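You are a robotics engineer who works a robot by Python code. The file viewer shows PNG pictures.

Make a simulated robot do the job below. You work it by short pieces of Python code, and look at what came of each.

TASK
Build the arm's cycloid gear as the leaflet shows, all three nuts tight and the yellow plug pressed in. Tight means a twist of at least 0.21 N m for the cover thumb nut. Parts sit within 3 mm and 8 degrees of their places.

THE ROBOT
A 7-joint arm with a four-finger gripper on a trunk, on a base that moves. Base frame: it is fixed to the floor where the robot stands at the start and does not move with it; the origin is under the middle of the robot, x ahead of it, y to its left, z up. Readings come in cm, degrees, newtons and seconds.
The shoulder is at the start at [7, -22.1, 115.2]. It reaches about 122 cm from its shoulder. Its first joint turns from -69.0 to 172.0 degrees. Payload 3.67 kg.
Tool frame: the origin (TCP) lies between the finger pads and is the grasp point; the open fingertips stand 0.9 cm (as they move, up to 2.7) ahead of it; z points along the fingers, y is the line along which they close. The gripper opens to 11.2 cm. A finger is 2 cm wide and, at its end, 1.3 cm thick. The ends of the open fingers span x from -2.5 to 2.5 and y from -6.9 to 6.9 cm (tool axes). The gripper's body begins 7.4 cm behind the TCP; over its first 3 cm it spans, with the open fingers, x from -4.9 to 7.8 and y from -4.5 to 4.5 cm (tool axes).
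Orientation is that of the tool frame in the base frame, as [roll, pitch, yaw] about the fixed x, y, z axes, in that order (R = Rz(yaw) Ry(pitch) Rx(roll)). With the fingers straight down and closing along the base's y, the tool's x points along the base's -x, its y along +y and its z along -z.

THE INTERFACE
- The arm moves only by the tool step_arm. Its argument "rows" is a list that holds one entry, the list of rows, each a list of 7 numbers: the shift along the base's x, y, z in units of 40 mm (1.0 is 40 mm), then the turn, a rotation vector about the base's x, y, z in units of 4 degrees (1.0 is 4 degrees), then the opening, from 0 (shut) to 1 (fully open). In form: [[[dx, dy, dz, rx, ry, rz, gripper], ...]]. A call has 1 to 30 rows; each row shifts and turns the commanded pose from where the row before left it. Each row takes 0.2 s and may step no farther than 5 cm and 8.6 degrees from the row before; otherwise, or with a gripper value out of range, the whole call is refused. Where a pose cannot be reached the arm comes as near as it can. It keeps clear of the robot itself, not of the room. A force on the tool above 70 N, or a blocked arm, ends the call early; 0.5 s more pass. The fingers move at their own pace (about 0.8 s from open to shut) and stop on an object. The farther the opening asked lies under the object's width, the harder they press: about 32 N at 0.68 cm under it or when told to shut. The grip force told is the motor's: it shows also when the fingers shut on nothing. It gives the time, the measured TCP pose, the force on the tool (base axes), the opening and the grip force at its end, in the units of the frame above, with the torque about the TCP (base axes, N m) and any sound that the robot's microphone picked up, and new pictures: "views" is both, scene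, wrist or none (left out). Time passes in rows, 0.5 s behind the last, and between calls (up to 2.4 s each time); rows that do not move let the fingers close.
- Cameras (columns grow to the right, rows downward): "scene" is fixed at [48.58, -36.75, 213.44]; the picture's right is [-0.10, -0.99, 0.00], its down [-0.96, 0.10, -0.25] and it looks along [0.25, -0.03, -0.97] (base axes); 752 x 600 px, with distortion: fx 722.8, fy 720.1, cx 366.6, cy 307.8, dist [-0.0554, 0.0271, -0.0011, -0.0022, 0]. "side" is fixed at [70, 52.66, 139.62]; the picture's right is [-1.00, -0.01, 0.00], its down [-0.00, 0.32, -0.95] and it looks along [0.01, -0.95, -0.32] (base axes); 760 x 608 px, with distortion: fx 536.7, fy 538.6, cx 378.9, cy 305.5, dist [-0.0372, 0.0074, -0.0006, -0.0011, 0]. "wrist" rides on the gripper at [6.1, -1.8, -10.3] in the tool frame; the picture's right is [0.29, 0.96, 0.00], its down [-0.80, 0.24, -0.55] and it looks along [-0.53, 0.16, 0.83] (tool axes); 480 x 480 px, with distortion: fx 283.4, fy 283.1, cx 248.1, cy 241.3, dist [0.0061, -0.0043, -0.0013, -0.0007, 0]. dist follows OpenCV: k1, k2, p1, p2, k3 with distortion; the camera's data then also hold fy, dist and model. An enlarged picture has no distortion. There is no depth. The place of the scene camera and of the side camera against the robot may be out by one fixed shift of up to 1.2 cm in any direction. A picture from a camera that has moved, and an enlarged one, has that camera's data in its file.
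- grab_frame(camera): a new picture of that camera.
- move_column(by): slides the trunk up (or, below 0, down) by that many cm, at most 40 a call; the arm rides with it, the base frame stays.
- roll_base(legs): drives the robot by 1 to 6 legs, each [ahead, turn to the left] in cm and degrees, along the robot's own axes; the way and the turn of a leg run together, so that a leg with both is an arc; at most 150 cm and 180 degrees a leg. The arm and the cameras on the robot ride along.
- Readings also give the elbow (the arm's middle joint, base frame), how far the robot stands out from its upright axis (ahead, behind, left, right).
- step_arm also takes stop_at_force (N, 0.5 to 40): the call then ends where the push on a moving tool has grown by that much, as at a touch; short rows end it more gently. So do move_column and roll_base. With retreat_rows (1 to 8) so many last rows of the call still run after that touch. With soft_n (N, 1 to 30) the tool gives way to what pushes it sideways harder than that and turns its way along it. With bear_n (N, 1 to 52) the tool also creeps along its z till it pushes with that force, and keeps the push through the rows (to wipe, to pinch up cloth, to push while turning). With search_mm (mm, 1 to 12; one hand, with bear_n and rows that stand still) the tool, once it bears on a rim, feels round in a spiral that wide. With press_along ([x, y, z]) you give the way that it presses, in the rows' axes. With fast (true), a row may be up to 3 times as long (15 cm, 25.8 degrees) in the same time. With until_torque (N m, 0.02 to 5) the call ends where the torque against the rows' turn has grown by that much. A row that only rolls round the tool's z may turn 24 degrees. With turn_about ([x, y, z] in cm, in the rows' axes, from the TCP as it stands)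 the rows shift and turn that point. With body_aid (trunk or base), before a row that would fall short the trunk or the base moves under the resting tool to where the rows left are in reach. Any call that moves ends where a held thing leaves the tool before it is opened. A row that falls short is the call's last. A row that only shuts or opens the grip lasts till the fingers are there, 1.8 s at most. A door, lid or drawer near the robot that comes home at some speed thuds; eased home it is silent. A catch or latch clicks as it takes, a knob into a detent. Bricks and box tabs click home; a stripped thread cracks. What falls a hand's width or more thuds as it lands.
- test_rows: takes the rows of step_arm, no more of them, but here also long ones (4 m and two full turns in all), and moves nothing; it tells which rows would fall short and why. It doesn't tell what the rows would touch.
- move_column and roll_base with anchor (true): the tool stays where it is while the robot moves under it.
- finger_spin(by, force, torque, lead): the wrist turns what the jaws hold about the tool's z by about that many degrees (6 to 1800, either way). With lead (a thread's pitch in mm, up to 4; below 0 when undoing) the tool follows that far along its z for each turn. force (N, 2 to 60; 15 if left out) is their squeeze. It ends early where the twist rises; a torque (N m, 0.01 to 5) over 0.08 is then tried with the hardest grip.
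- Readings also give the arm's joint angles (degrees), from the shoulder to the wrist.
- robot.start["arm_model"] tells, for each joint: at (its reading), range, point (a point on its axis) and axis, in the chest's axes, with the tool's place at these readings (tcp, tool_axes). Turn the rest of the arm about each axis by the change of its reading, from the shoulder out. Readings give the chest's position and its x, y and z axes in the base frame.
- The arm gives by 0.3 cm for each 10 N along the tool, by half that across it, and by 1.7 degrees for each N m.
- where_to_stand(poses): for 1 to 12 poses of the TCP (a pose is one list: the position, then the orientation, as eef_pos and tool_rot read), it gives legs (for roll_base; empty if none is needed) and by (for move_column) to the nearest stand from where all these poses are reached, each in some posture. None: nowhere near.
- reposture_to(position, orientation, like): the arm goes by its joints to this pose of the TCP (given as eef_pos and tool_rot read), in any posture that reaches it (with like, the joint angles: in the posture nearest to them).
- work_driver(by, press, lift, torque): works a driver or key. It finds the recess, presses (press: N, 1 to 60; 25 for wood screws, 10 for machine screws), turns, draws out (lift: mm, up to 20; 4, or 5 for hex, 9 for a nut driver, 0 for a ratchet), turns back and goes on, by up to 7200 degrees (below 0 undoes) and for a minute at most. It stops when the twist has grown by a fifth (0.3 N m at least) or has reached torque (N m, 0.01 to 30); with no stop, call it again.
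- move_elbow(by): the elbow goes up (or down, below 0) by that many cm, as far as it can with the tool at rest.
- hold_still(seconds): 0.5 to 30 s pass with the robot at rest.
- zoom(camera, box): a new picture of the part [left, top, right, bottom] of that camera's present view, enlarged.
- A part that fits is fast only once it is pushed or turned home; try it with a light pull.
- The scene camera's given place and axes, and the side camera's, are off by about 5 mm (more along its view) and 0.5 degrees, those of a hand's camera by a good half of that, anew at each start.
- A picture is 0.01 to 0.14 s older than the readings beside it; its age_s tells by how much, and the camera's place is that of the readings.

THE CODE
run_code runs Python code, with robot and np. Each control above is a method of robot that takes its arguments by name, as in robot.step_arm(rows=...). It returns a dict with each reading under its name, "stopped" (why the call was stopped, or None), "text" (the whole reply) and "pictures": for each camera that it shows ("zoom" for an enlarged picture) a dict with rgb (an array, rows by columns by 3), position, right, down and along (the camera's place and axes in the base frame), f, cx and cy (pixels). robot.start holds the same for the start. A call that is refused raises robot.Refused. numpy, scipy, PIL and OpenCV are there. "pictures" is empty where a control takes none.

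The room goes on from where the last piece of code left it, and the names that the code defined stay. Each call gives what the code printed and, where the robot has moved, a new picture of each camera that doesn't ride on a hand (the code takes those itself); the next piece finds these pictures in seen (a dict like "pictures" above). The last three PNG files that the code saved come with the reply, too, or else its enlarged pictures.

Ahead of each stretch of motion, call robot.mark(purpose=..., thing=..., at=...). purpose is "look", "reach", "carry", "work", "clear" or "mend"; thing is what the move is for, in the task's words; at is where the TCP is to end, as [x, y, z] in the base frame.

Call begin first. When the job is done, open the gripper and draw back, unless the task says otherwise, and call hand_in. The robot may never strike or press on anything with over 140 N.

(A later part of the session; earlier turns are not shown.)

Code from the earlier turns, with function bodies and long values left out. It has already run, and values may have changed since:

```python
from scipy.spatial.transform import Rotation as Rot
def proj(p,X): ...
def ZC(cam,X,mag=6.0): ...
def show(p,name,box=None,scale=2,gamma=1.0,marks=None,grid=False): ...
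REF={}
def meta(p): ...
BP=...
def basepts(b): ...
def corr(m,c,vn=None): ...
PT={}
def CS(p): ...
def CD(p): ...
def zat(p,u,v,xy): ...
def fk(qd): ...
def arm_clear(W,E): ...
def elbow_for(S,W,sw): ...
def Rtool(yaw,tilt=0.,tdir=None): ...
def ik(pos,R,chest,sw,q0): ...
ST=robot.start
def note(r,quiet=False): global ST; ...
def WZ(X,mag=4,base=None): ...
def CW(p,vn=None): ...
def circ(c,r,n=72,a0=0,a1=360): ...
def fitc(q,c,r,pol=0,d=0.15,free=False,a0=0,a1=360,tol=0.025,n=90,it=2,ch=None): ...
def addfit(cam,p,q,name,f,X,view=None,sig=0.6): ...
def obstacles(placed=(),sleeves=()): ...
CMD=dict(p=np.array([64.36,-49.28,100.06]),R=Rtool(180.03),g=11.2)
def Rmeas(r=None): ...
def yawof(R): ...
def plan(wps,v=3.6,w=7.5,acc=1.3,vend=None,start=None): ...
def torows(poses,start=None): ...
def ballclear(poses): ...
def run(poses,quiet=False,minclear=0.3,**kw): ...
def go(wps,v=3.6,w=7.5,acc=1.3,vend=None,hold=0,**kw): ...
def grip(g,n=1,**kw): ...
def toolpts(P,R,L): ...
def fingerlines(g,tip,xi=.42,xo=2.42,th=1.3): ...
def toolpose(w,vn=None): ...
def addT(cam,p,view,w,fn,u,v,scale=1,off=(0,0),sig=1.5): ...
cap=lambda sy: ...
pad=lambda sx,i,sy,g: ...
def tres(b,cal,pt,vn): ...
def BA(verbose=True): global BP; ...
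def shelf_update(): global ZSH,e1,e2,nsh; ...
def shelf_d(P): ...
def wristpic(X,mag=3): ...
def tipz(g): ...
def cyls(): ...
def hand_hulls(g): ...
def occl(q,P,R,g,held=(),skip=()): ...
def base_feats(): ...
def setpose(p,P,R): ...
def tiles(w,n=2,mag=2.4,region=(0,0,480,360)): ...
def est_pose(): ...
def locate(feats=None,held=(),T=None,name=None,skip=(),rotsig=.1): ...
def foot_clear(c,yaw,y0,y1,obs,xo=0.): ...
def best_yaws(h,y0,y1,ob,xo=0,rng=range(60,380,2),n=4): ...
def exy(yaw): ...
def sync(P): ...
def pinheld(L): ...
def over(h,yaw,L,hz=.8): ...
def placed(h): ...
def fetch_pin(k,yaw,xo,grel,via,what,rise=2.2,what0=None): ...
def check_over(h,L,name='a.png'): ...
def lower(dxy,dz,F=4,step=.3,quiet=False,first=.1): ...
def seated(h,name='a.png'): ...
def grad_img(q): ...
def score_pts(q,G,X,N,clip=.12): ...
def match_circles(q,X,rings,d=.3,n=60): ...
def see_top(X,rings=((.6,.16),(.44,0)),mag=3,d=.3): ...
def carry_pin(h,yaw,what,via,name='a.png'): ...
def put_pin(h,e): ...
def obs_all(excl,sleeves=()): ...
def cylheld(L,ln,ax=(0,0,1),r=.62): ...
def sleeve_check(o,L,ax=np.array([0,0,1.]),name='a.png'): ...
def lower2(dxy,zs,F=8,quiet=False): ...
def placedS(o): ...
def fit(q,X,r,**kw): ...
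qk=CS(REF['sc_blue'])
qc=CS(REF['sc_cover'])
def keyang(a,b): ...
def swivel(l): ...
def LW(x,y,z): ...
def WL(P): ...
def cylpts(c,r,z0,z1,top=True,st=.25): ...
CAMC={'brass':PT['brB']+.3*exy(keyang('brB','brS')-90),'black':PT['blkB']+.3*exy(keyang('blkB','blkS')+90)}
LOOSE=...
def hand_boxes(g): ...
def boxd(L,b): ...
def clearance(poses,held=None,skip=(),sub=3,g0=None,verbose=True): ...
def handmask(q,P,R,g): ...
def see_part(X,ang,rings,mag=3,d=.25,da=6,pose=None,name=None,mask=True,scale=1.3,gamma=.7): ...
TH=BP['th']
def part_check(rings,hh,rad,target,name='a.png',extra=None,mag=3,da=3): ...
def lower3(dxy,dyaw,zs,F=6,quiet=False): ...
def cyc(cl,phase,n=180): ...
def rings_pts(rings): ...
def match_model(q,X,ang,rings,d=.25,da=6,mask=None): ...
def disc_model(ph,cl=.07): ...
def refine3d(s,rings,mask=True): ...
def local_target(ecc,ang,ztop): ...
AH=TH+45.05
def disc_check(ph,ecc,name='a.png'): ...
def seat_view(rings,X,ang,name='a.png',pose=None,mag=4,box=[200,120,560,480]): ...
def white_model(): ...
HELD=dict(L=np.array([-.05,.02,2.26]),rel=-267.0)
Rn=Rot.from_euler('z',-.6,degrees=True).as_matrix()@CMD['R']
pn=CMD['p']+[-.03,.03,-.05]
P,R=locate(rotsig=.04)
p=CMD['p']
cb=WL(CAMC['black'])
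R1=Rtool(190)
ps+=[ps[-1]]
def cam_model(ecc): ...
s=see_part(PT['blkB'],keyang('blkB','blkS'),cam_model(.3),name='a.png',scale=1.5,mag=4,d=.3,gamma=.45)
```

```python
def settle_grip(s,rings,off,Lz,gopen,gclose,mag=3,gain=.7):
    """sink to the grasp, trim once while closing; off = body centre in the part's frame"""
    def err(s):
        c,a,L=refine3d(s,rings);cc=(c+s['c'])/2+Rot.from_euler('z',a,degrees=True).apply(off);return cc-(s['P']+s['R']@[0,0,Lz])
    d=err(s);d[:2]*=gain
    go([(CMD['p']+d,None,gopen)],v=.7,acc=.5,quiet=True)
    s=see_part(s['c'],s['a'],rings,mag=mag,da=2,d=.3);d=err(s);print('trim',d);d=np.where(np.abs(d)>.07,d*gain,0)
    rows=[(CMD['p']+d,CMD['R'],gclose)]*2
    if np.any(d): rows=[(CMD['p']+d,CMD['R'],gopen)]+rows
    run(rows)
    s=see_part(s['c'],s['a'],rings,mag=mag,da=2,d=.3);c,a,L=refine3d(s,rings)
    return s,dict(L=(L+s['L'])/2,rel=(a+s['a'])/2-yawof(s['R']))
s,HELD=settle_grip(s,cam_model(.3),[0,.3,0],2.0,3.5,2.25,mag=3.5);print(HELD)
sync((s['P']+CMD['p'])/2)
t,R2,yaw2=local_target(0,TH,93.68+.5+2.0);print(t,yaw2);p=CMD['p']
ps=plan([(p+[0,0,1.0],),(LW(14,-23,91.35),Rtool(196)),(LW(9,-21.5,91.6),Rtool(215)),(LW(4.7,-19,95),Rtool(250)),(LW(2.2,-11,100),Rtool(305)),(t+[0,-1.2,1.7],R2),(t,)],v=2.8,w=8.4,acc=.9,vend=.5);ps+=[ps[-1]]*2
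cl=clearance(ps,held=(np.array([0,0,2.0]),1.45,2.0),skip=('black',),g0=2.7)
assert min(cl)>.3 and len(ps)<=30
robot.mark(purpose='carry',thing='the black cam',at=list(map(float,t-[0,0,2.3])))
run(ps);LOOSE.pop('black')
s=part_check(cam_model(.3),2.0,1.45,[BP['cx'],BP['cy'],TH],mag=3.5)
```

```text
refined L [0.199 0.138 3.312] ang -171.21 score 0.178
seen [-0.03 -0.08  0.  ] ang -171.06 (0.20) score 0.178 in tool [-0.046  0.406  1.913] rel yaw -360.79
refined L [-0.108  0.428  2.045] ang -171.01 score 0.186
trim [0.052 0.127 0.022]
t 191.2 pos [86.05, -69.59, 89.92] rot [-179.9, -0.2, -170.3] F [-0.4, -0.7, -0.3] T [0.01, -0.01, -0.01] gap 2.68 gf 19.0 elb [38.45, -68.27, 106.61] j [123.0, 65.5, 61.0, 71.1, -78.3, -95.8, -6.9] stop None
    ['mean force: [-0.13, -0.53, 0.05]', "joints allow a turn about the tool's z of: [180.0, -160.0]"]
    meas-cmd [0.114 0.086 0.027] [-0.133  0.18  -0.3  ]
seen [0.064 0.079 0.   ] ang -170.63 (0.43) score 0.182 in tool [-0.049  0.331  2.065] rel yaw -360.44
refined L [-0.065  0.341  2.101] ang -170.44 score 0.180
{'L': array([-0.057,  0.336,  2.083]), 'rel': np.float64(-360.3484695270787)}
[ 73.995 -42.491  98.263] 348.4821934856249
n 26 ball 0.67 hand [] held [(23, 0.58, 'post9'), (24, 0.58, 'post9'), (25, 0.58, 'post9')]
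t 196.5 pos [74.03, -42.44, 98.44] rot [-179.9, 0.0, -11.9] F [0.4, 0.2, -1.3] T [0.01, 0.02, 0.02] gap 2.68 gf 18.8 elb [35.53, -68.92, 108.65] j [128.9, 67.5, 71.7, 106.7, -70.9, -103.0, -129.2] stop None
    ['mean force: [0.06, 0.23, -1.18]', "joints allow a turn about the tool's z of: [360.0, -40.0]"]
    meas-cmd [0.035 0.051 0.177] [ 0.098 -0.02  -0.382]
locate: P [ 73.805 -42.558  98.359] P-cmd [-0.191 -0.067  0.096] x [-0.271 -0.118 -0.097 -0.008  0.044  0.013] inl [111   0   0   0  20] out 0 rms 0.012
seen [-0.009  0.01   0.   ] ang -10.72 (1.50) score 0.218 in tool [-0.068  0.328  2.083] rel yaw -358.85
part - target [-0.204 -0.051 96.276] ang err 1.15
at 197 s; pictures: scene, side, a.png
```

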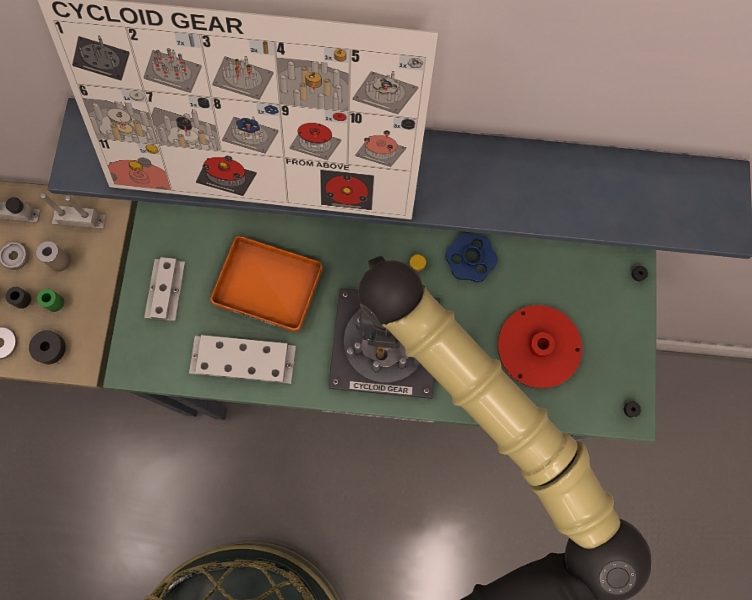

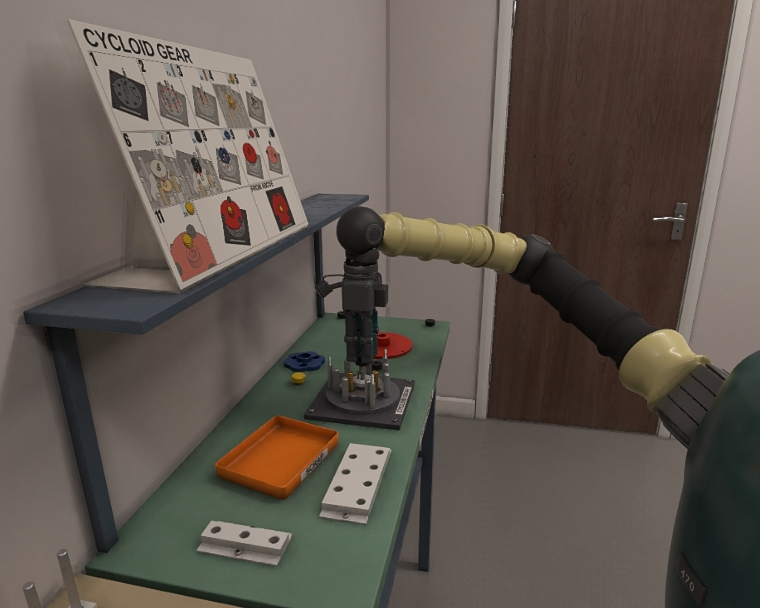

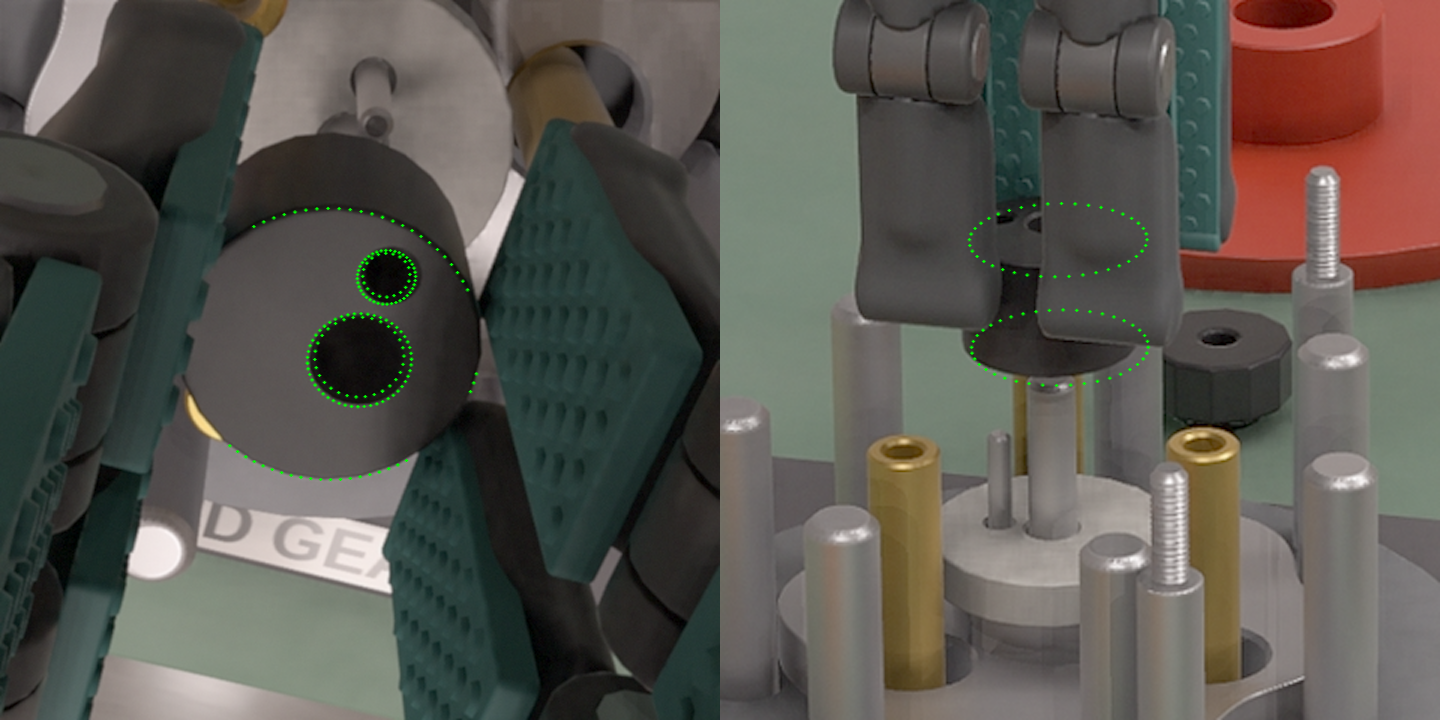

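```python
HELD['L']=np.array([0,.31,1.96])
r=lower3([.05,.03],0,[.15,.4,.6,.8,1.0,1.3,1.6,1.8,1.95,2.1,2.28,2.42],F=10)
s=part_check(cam_model(.3),2.0,1.45,[BP['cx'],BP['cy'],TH],mag=3.5)
```

```text
t 199.2 pos [74.0, -42.36, 95.97] rot [-179.9, 0.0, -11.9] F [-1.9, -0.5, -0.3] T [-0.02, 0.05, 0.0] gap 2.68 gf 18.6 elb [35.13, -69.08, 108.18] j [127.9, 68.2, 70.4, 107.9, -72.1, -100.9, -129.1] stop None
    ["joints allow a turn about the tool's z of: [300.0, -40.0]"]
    meas-cmd [-0.045  0.101  0.127] [ 0.098 -0.02  -0.382]
locate: P [ 73.91  -42.512  95.847] P-cmd [-0.136 -0.051  0.004] x [-0.163 -0.135 -0.096 -0.002  0.031 -0.006] inl [105   0   0   0  18] out 2 rms 0.010
seen [0.006 0.006 0.   ] ang -13.44 (-1.25) score 0.223 in tool [0.005 0.303 1.96 ] rel yaw -361.60
part - target [-0.02   0.001 93.887] ang err -1.58
at 199 s; pictures: scene, side, a.png
```

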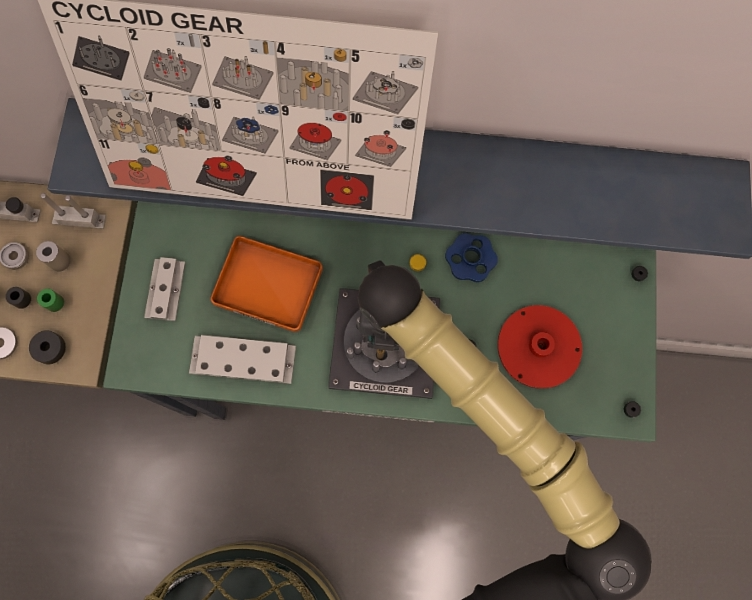

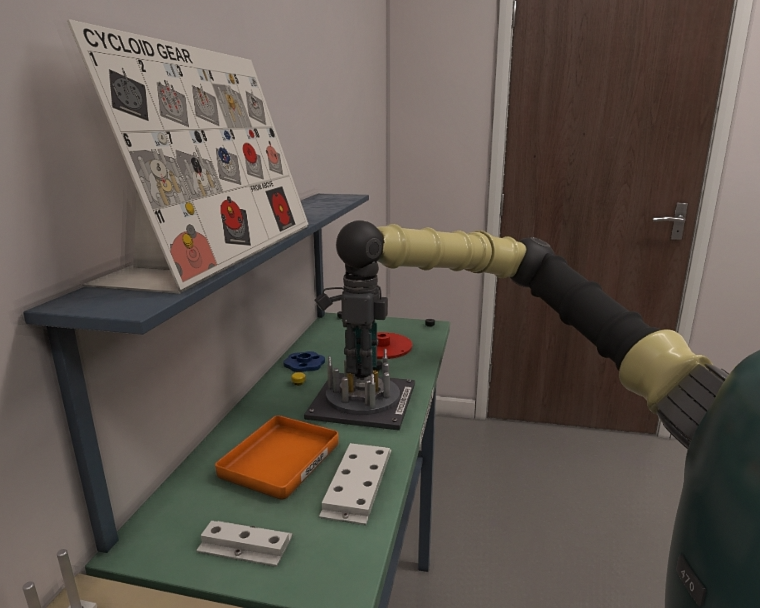

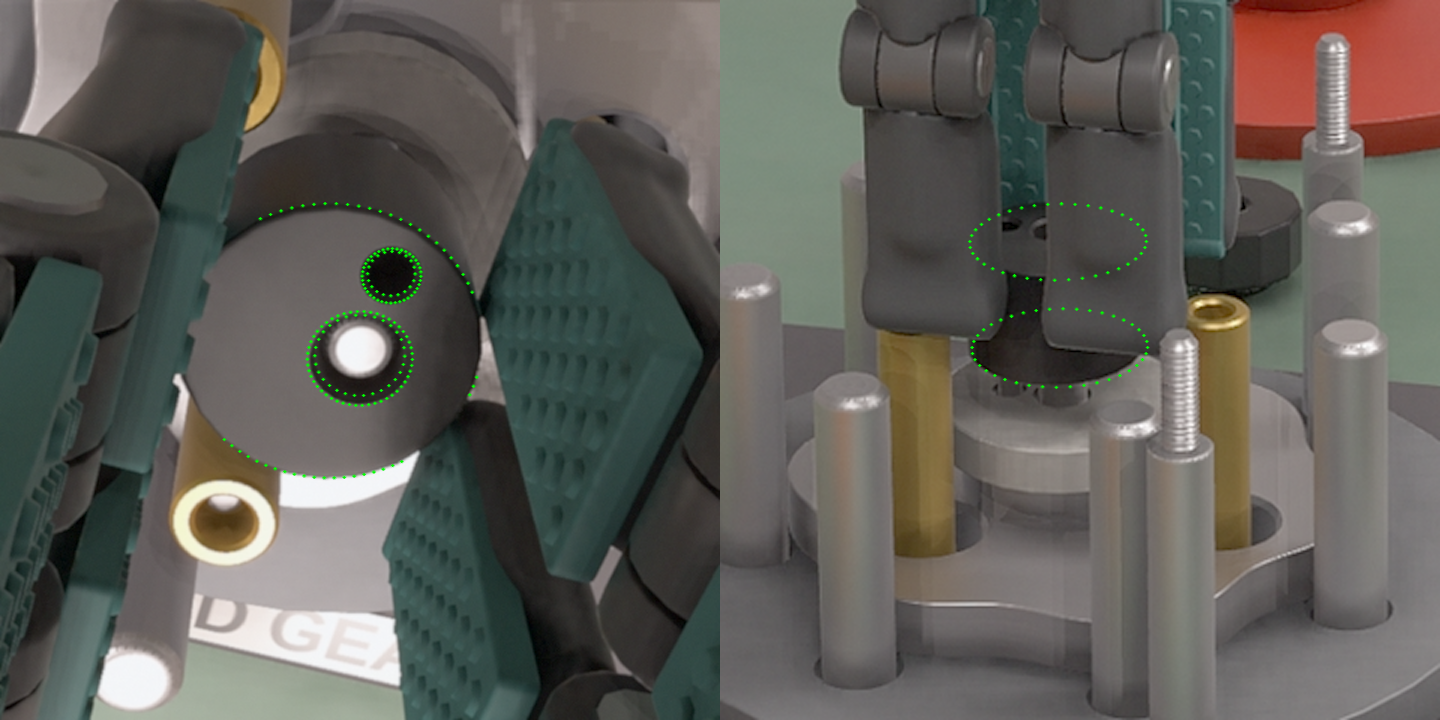

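```python
robot.mark(purpose='clear',thing='the black cam',at=list(map(float,CMD['p'])))
grip(3.5,2,quiet=True)
seat_view(cam_model(.3),LW(0,0,BP['z0']+4.8),TH,pose=(s['P']+[.04,0,0],s['R']),mag=3.5,name='b.png')
c,BA_,sc,Y=match_model(qk,PT['blue'],90.2,disc_model(15),d=.1,da=2)
sync((s['P']+[.06,0,0]+CMD['p'])/2)
p=CMD['p'];g=WL(c);R1=Rtool(245)
ps=plan([(p+[0,-.3,2.5],None,3.5),(LW(2,-7.5,98.8),Rtool(315),4.8),(LW(3.8,-13,96),Rtool(280)),(LW(6.3,-14.4,92.2),Rtool(255)),(LW(10.5,-14.4,91.25),R1),(LW(g[0],g[1],91.2),)],v=3.2,w=8.4,vend=.6);ps+=[ps[-1]]
clearance(ps)
```

```text
n 20 ball 0.92 hand [(0, 0.67, 'post20'), (15, 0.67, 'blue'), (16, 0.66, 'blue'), (17, 0.66, 'blue'), (18, 0.72, 'blue')] held []
at 201 s; pictures: scene, side, b.png
```

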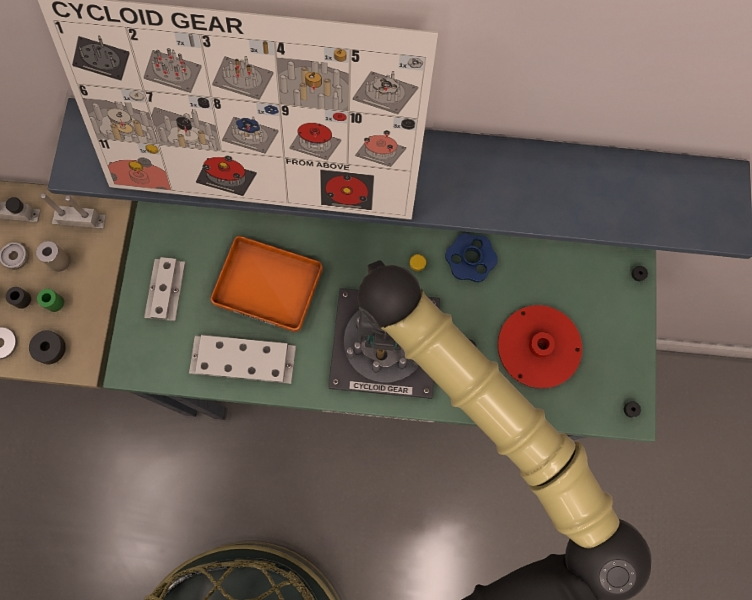

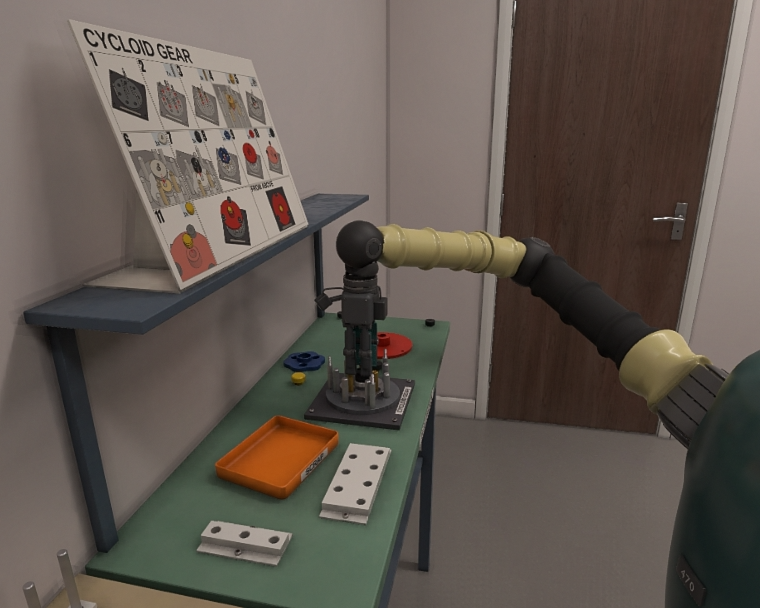

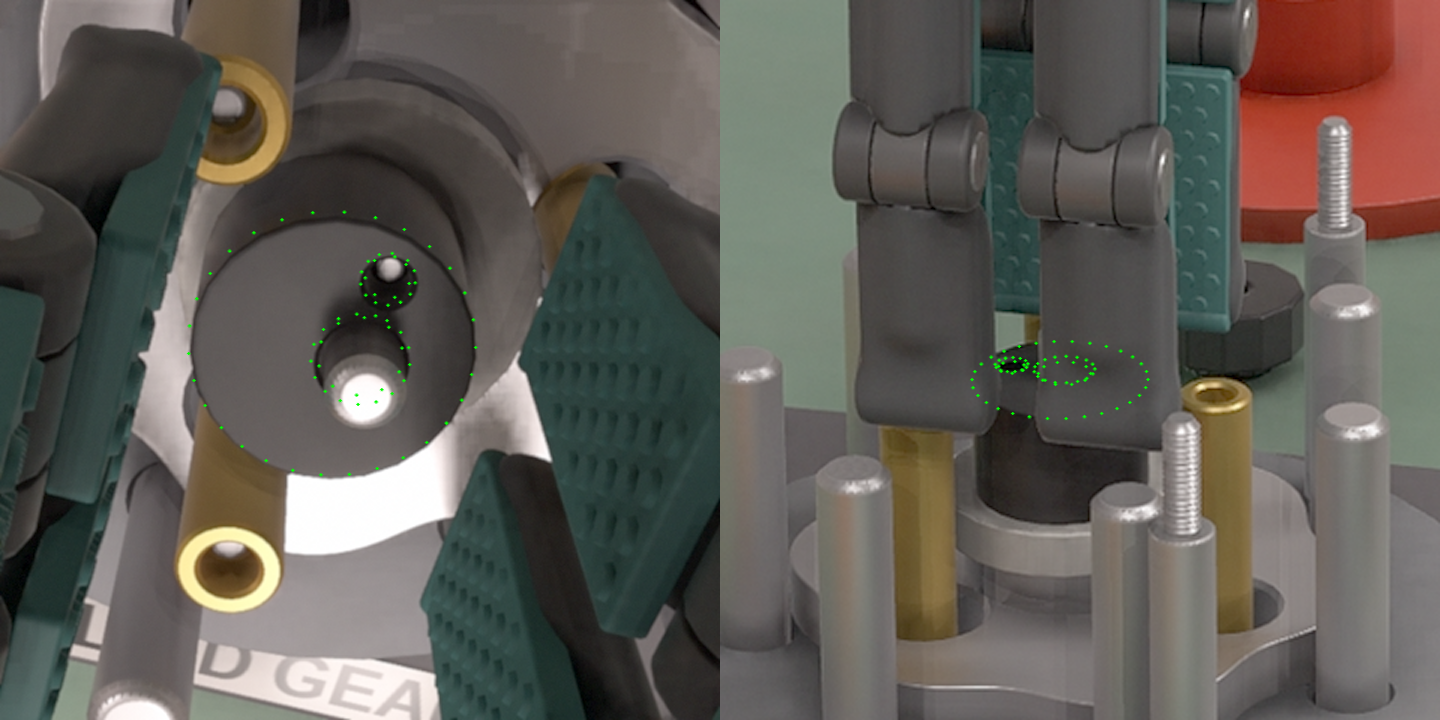

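```python
robot.mark(purpose='reach',thing='the blue cycloid disc',at=list(map(float,c+[0,0,2.0])))
run(ps,quiet=True)
print('forearm',arm_clear(CMD['p']+[0,0,22.15],np.array(ST['elbow'])))
s=see_part(c,BA_,disc_model(15),mag=1.9,da=2,d=.35)
s,HELD=settle_grip(s,disc_model(15),[0,0,0],2.0,4.3,2.6,mag=1.9);print(HELD)
show(s['W'],'a.png',scale=1.3,gamma=.6,marks=proj(s['q'],s['Y']))
sync((s['P']+CMD['p'])/2)
t,R2,yaw2=local_target(.3,AH,95.8);print(t,yaw2);p=CMD['p']
ps=plan([(p+[0,0,.9],),(LW(14.5,-14.9,91.25),),(LW(9.3,-15.2,91.65),Rtool(240)),(LW(4.8,-15,95.2),Rtool(225)),(LW(2.6,-12,100.2),Rtool(205)),(t+[.2,-1.5,2.4],R2),(t+[0,0,1.0],),(t,)],v=2.8,acc=.8,vend=.5);ps+=[ps[-1]]*2
print(clearance(ps,held=(HELD['L']+[0,0,1],4.85,1.0),skip=('blue',),g0=3.5))
```

```text
forearm 0.9600200218951098
seen [ 0.014 -0.084  0.   ] ang 90.43 (-0.47) score 0.182 in tool [0.035 0.002 3.217] rel yaw -154.60
refined L [0.039 0.002 3.199] ang 90.48 score 0.183
seen [0.076 0.065 0.   ] ang 89.73 (-0.70) score 0.171 in tool [-0.038  0.018  2.147] rel yaw -155.27
refined L [ 0.005 -0.006  2.01 ] ang 89.88 score 0.178
trim [ 0.002  0.018 -0.079]
t 208.1 pos [88.27, -60.5, 89.96] rot [179.9, 0.2, -114.9] F [-1.0, 0.4, -0.4] T [-0.06, -0.09, -0.02] gap 3.42 gf 31.8 elb [40.65, -66.67, 107.41] j [121.3, 62.4, 63.3, 77.0, -76.5, -94.6, -53.3] stop None
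    ['mean force: [0.23, 0.07, 0.27]', "joints allow a turn about the tool's z of: [230.0, -120.0]"]
    meas-cmd [0.109 0.068 0.023] [0.224 0.006 0.1  ]
seen [-0.02  -0.055  0.   ] ang 90.13 (0.40) score 0.164 in tool [-0.011 -0.006  2.072] rel yaw -154.93
refined L [ 0.042 -0.016  1.952] ang 89.31 score 0.172
{'L': array([ 0.016, -0.011,  2.012]), 'rel': np.float64(-155.3406240009359)}
[ 73.948 -42.502  97.812] 188.52434795948213
n 19 ball 0.50 hand [] held [(15, 0.64, 'post9'), (16, 0.12, 'post9'), (17, 0.12, 'post9'), (18, 0.12, 'post9')]
(1.45, 0.12)
at 208 s; pictures: scene, side, a.png
```

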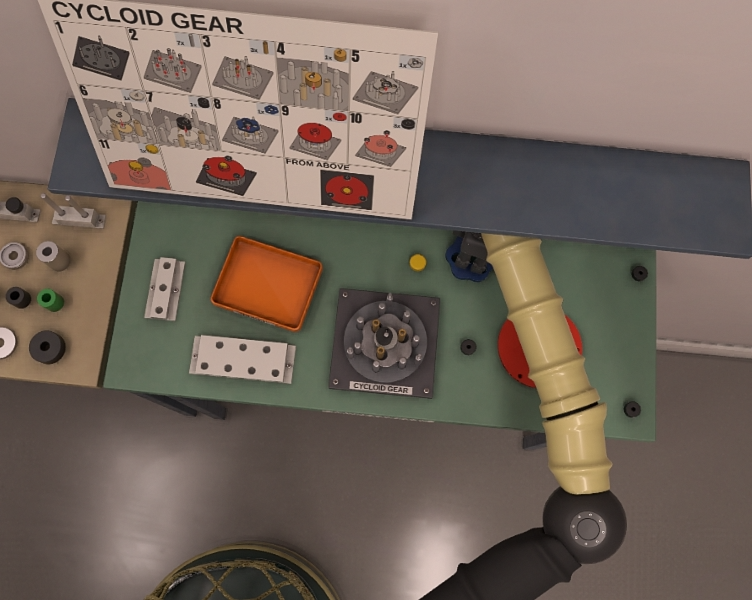

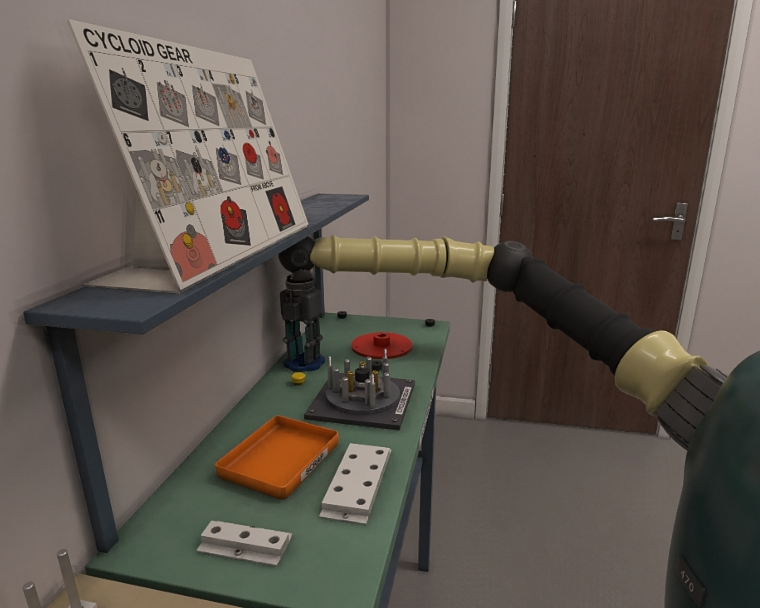

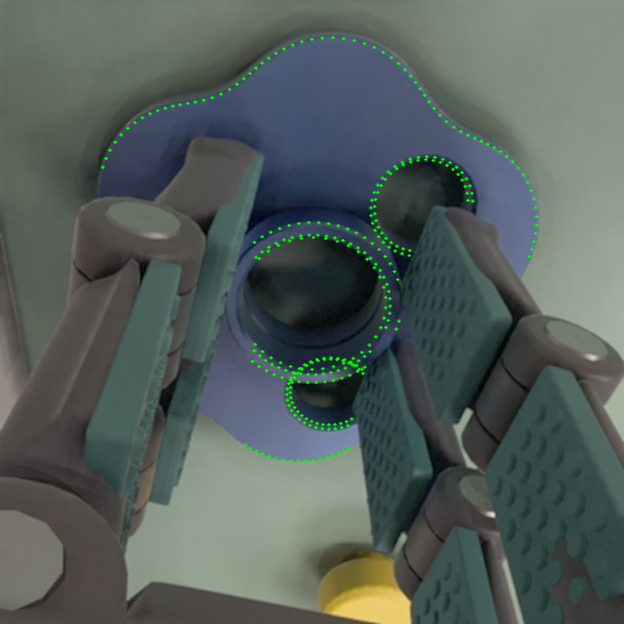

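```python
HELD['rel']=-155.0;t,R2,yaw2=local_target(.3,AH,95.8)
ps=plan([(p+[0,0,.9],),(LW(14.5,-14.9,91.2),),(LW(9.0,-15.2,91.5),Rtool(240)),(LW(4.4,-15,94.6),Rtool(225)),(LW(2.4,-12.2,100.2),Rtool(205)),(t+[.2,-1.5,2.4],R2),(t+[0,0,1.0],),(t,)],v=2.6,acc=.8,vend=.5);ps+=[ps[-1]]*2
print(clearance(ps,held=(HELD['L']+[0,0,1],4.85,1.0),skip=('blue',),g0=3.5))
robot.mark(purpose='carry',thing='the blue cycloid disc',at=list(map(float,t-[0,0,1.9])))
run(ps);LOOSE.pop('blue')
e,ea,P,R=disc_check(15,.3)
```

```text
n 20 ball 0.77 hand [] held [(16, 0.63, 'post9'), (17, 0.12, 'post9'), (18, 0.12, 'post9'), (19, 0.12, 'post9')]
(1.45, 0.12)
t 212.3 pos [73.92, -42.44, 97.78] rot [-180.0, 0.0, -171.9] F [-0.8, 0.2, -4.2] T [-0.01, -0.01, 0.02] gap 3.42 gf 31.3 elb [34.77, -68.82, 110.07] j [134.5, 66.8, 64.4, 107.1, -69.6, -100.3, 30.1] stop None
    ['mean force: [0.12, -0.04, -4.15]', "joints allow a turn about the tool's z of: [140.0, -200.0]"]
    meas-cmd [-0.028  0.062 -0.032] [-0.    -0.    -0.084]
locate: P [ 73.802 -42.446  97.766] P-cmd [-0.146  0.056 -0.046] x [-0.057 -0.046 -0.039  0.199 -0.011 -0.074] inl [95  9 19  0 20] out 1 rms 0.009
seen [-0.015  0.01   0.   ] ang 32.70 (-0.45) score 0.183 in tool [0.029 0.001 2.012] rel yaw -155.45
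refined L [ 0.037 -0.008  1.965] ang 32.70 score 0.184
part - target [-0.163  0.059 95.801] ang err -0.48
at 212 s; pictures: scene, side, a.png
```

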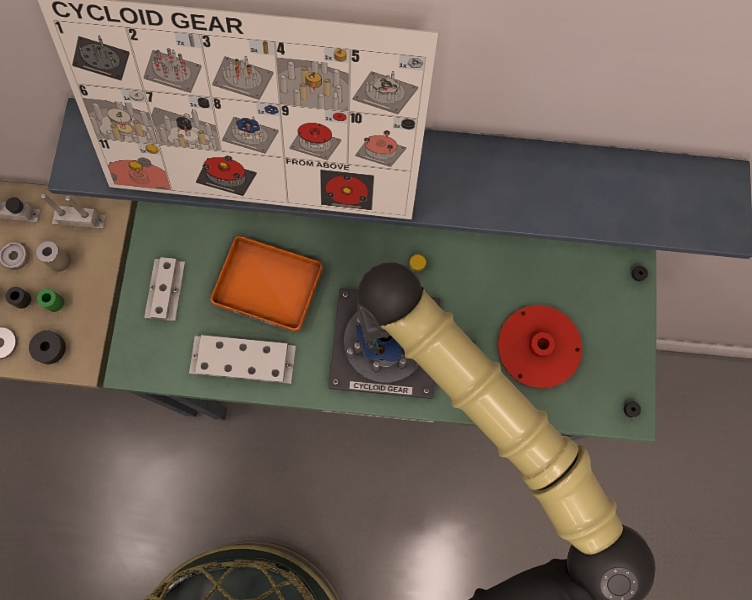

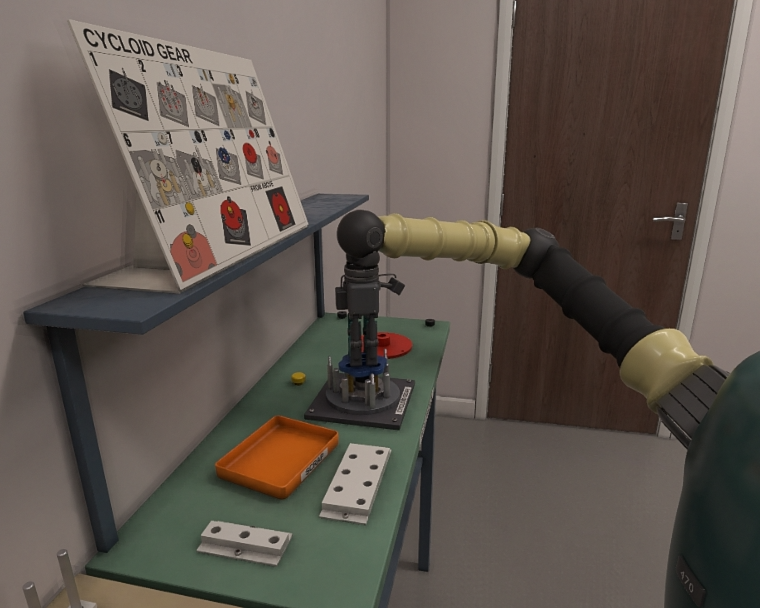

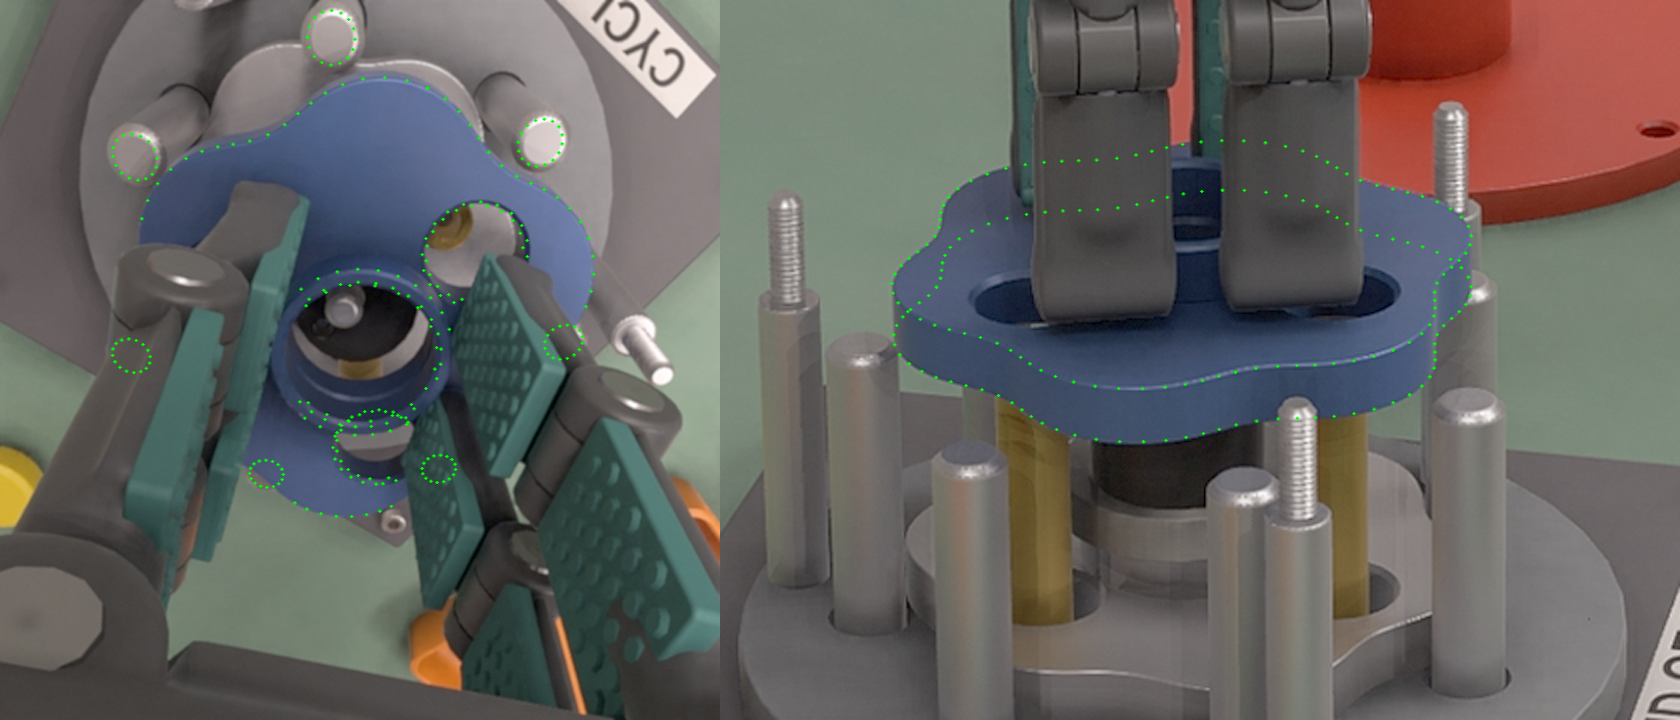

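```python
r=lower3(-.75*e[:2],-ea,[.15,.35,.5,.65,.8,.95,1.1,1.3,1.5,1.7,1.83],F=11)
e,ea,P,R=disc_check(15,.3)
```

```text
t 214.8 pos [74.05, -42.32, 95.92] rot [179.9, -0.1, -171.3] F [-0.1, -0.4, -4.8] T [-0.03, 0.01, 0.02] gap 3.42 gf 31.3 elb [34.88, -69.02, 109.43] j [132.6, 67.3, 64.9, 107.8, -70.8, -99.3, 29.8] stop None
    ["joints allow a turn about the tool's z of: [140.0, -200.0]"]
    meas-cmd [-0.021  0.226 -0.062] [0.084 0.114 0.033]
locate: P [ 74.02  -42.418  95.975] P-cmd [-0.05   0.128 -0.008] x [ 0.036 -0.079 -0.036  0.07   0.    -0.008] inl [95 17 20  0 20] out 0 rms 0.008
seen [-0.011  0.014  0.   ] ang 33.01 (-0.62) score 0.188 in tool [0.025 0.004 2.012] rel yaw -155.62
refined L [ 0.037 -0.002  1.979] ang 33.10 score 0.189
part - target [ 0.051  0.09  93.996] ang err -0.08
at 215 s; pictures: scene, side, a.png
```

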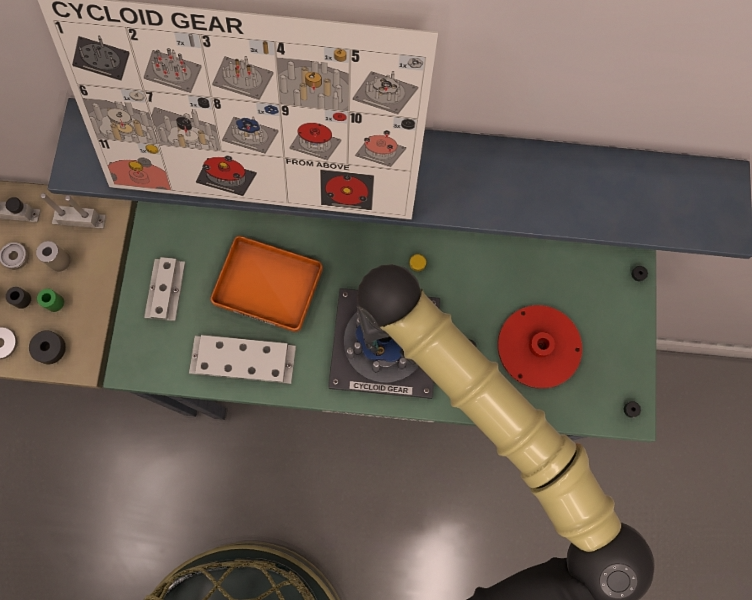

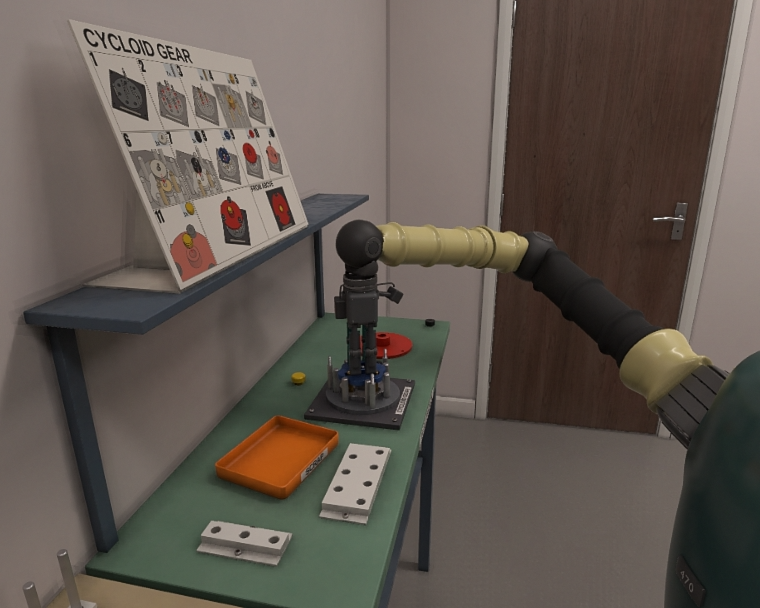

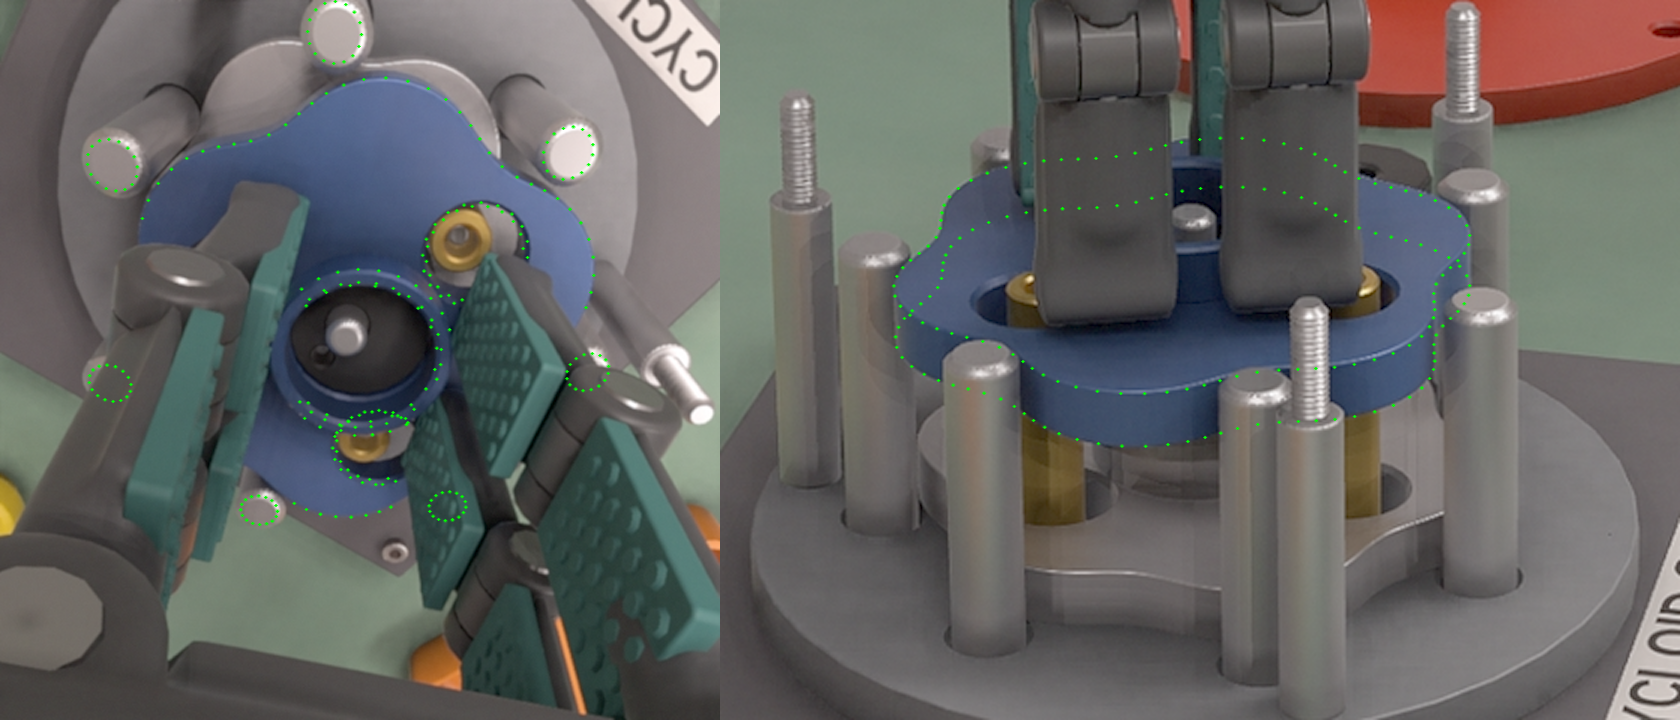

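```python
robot.mark(purpose='clear',thing='the blue cycloid disc',at=list(map(float,CMD['p'])))
grip(4.4,2,quiet=True)
P,R=locate(rotsig=.04)
seat_view(disc_model(15),LW(0,.3,BP['z0']+4.8),AH,pose=(P,R),mag=2.2,box=[140,160,620,520])
f=fitc(qc,np.r_[PT['cover'][:2],86.66],7.5,pol=0,d=.15,free=True,n=200,a0=-150,a1=30);print(f['c'],f['r'],f['frac']);RCOV=f['r']
for k in ('cv1','cv2','cv3'):
    f=fitc(qc,PT[k],.42,pol=0,d=.04,free=True);f2=fitc(qc,PT[k]-[0,0,.08],.35,pol=0,d=.04,free=True);print(f['r'],f2['r'],np.linalg.norm((PT[k]-PT['cover'])[:2]))
def cover_model(): return [((0,0,-.04),2.09,60),((0,0,0),1.06,50),((0,0,-2.24),RCOV,200)]+[(tuple(6.7*exy(a)-[0,0,2.2+dz]),r,40) for a in (0,120,240) for r,dz in ((.43,0),(.35,.08))]
c,CA,sc,Y=match_model(qc,PT['cover'],18.1,cover_model(),d=.1,da=1);print(c,CA,sc)
show(REF['sc_cover'],'b.png',box=[100,30,640,560],scale=1.5,gamma=.7,marks=proj(qc,Y[::2]))
```

```text
locate: P [ 74.021 -42.358  95.974] P-cmd [-0.05   0.188 -0.009] x [ 0.054 -0.048 -0.095  0.09  -0.01  -0.003] inl [92 20 20  0 20] out 0 rms 0.008
[ 70.184 -70.423  86.66 ] 7.585253336922149 1.0
0.45753176850345134 0.3528344346684345 6.693887388468521
0.4568010593084579 0.3509968306755993 6.69671854225312
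0.4550878063754946 0.3508814043018352 6.7099462248270045
[ 70.166 -70.426  88.9  ] 18.450000000000003 0.22800239942131925
at 216 s; pictures: scene, side, a.png, b.png
```

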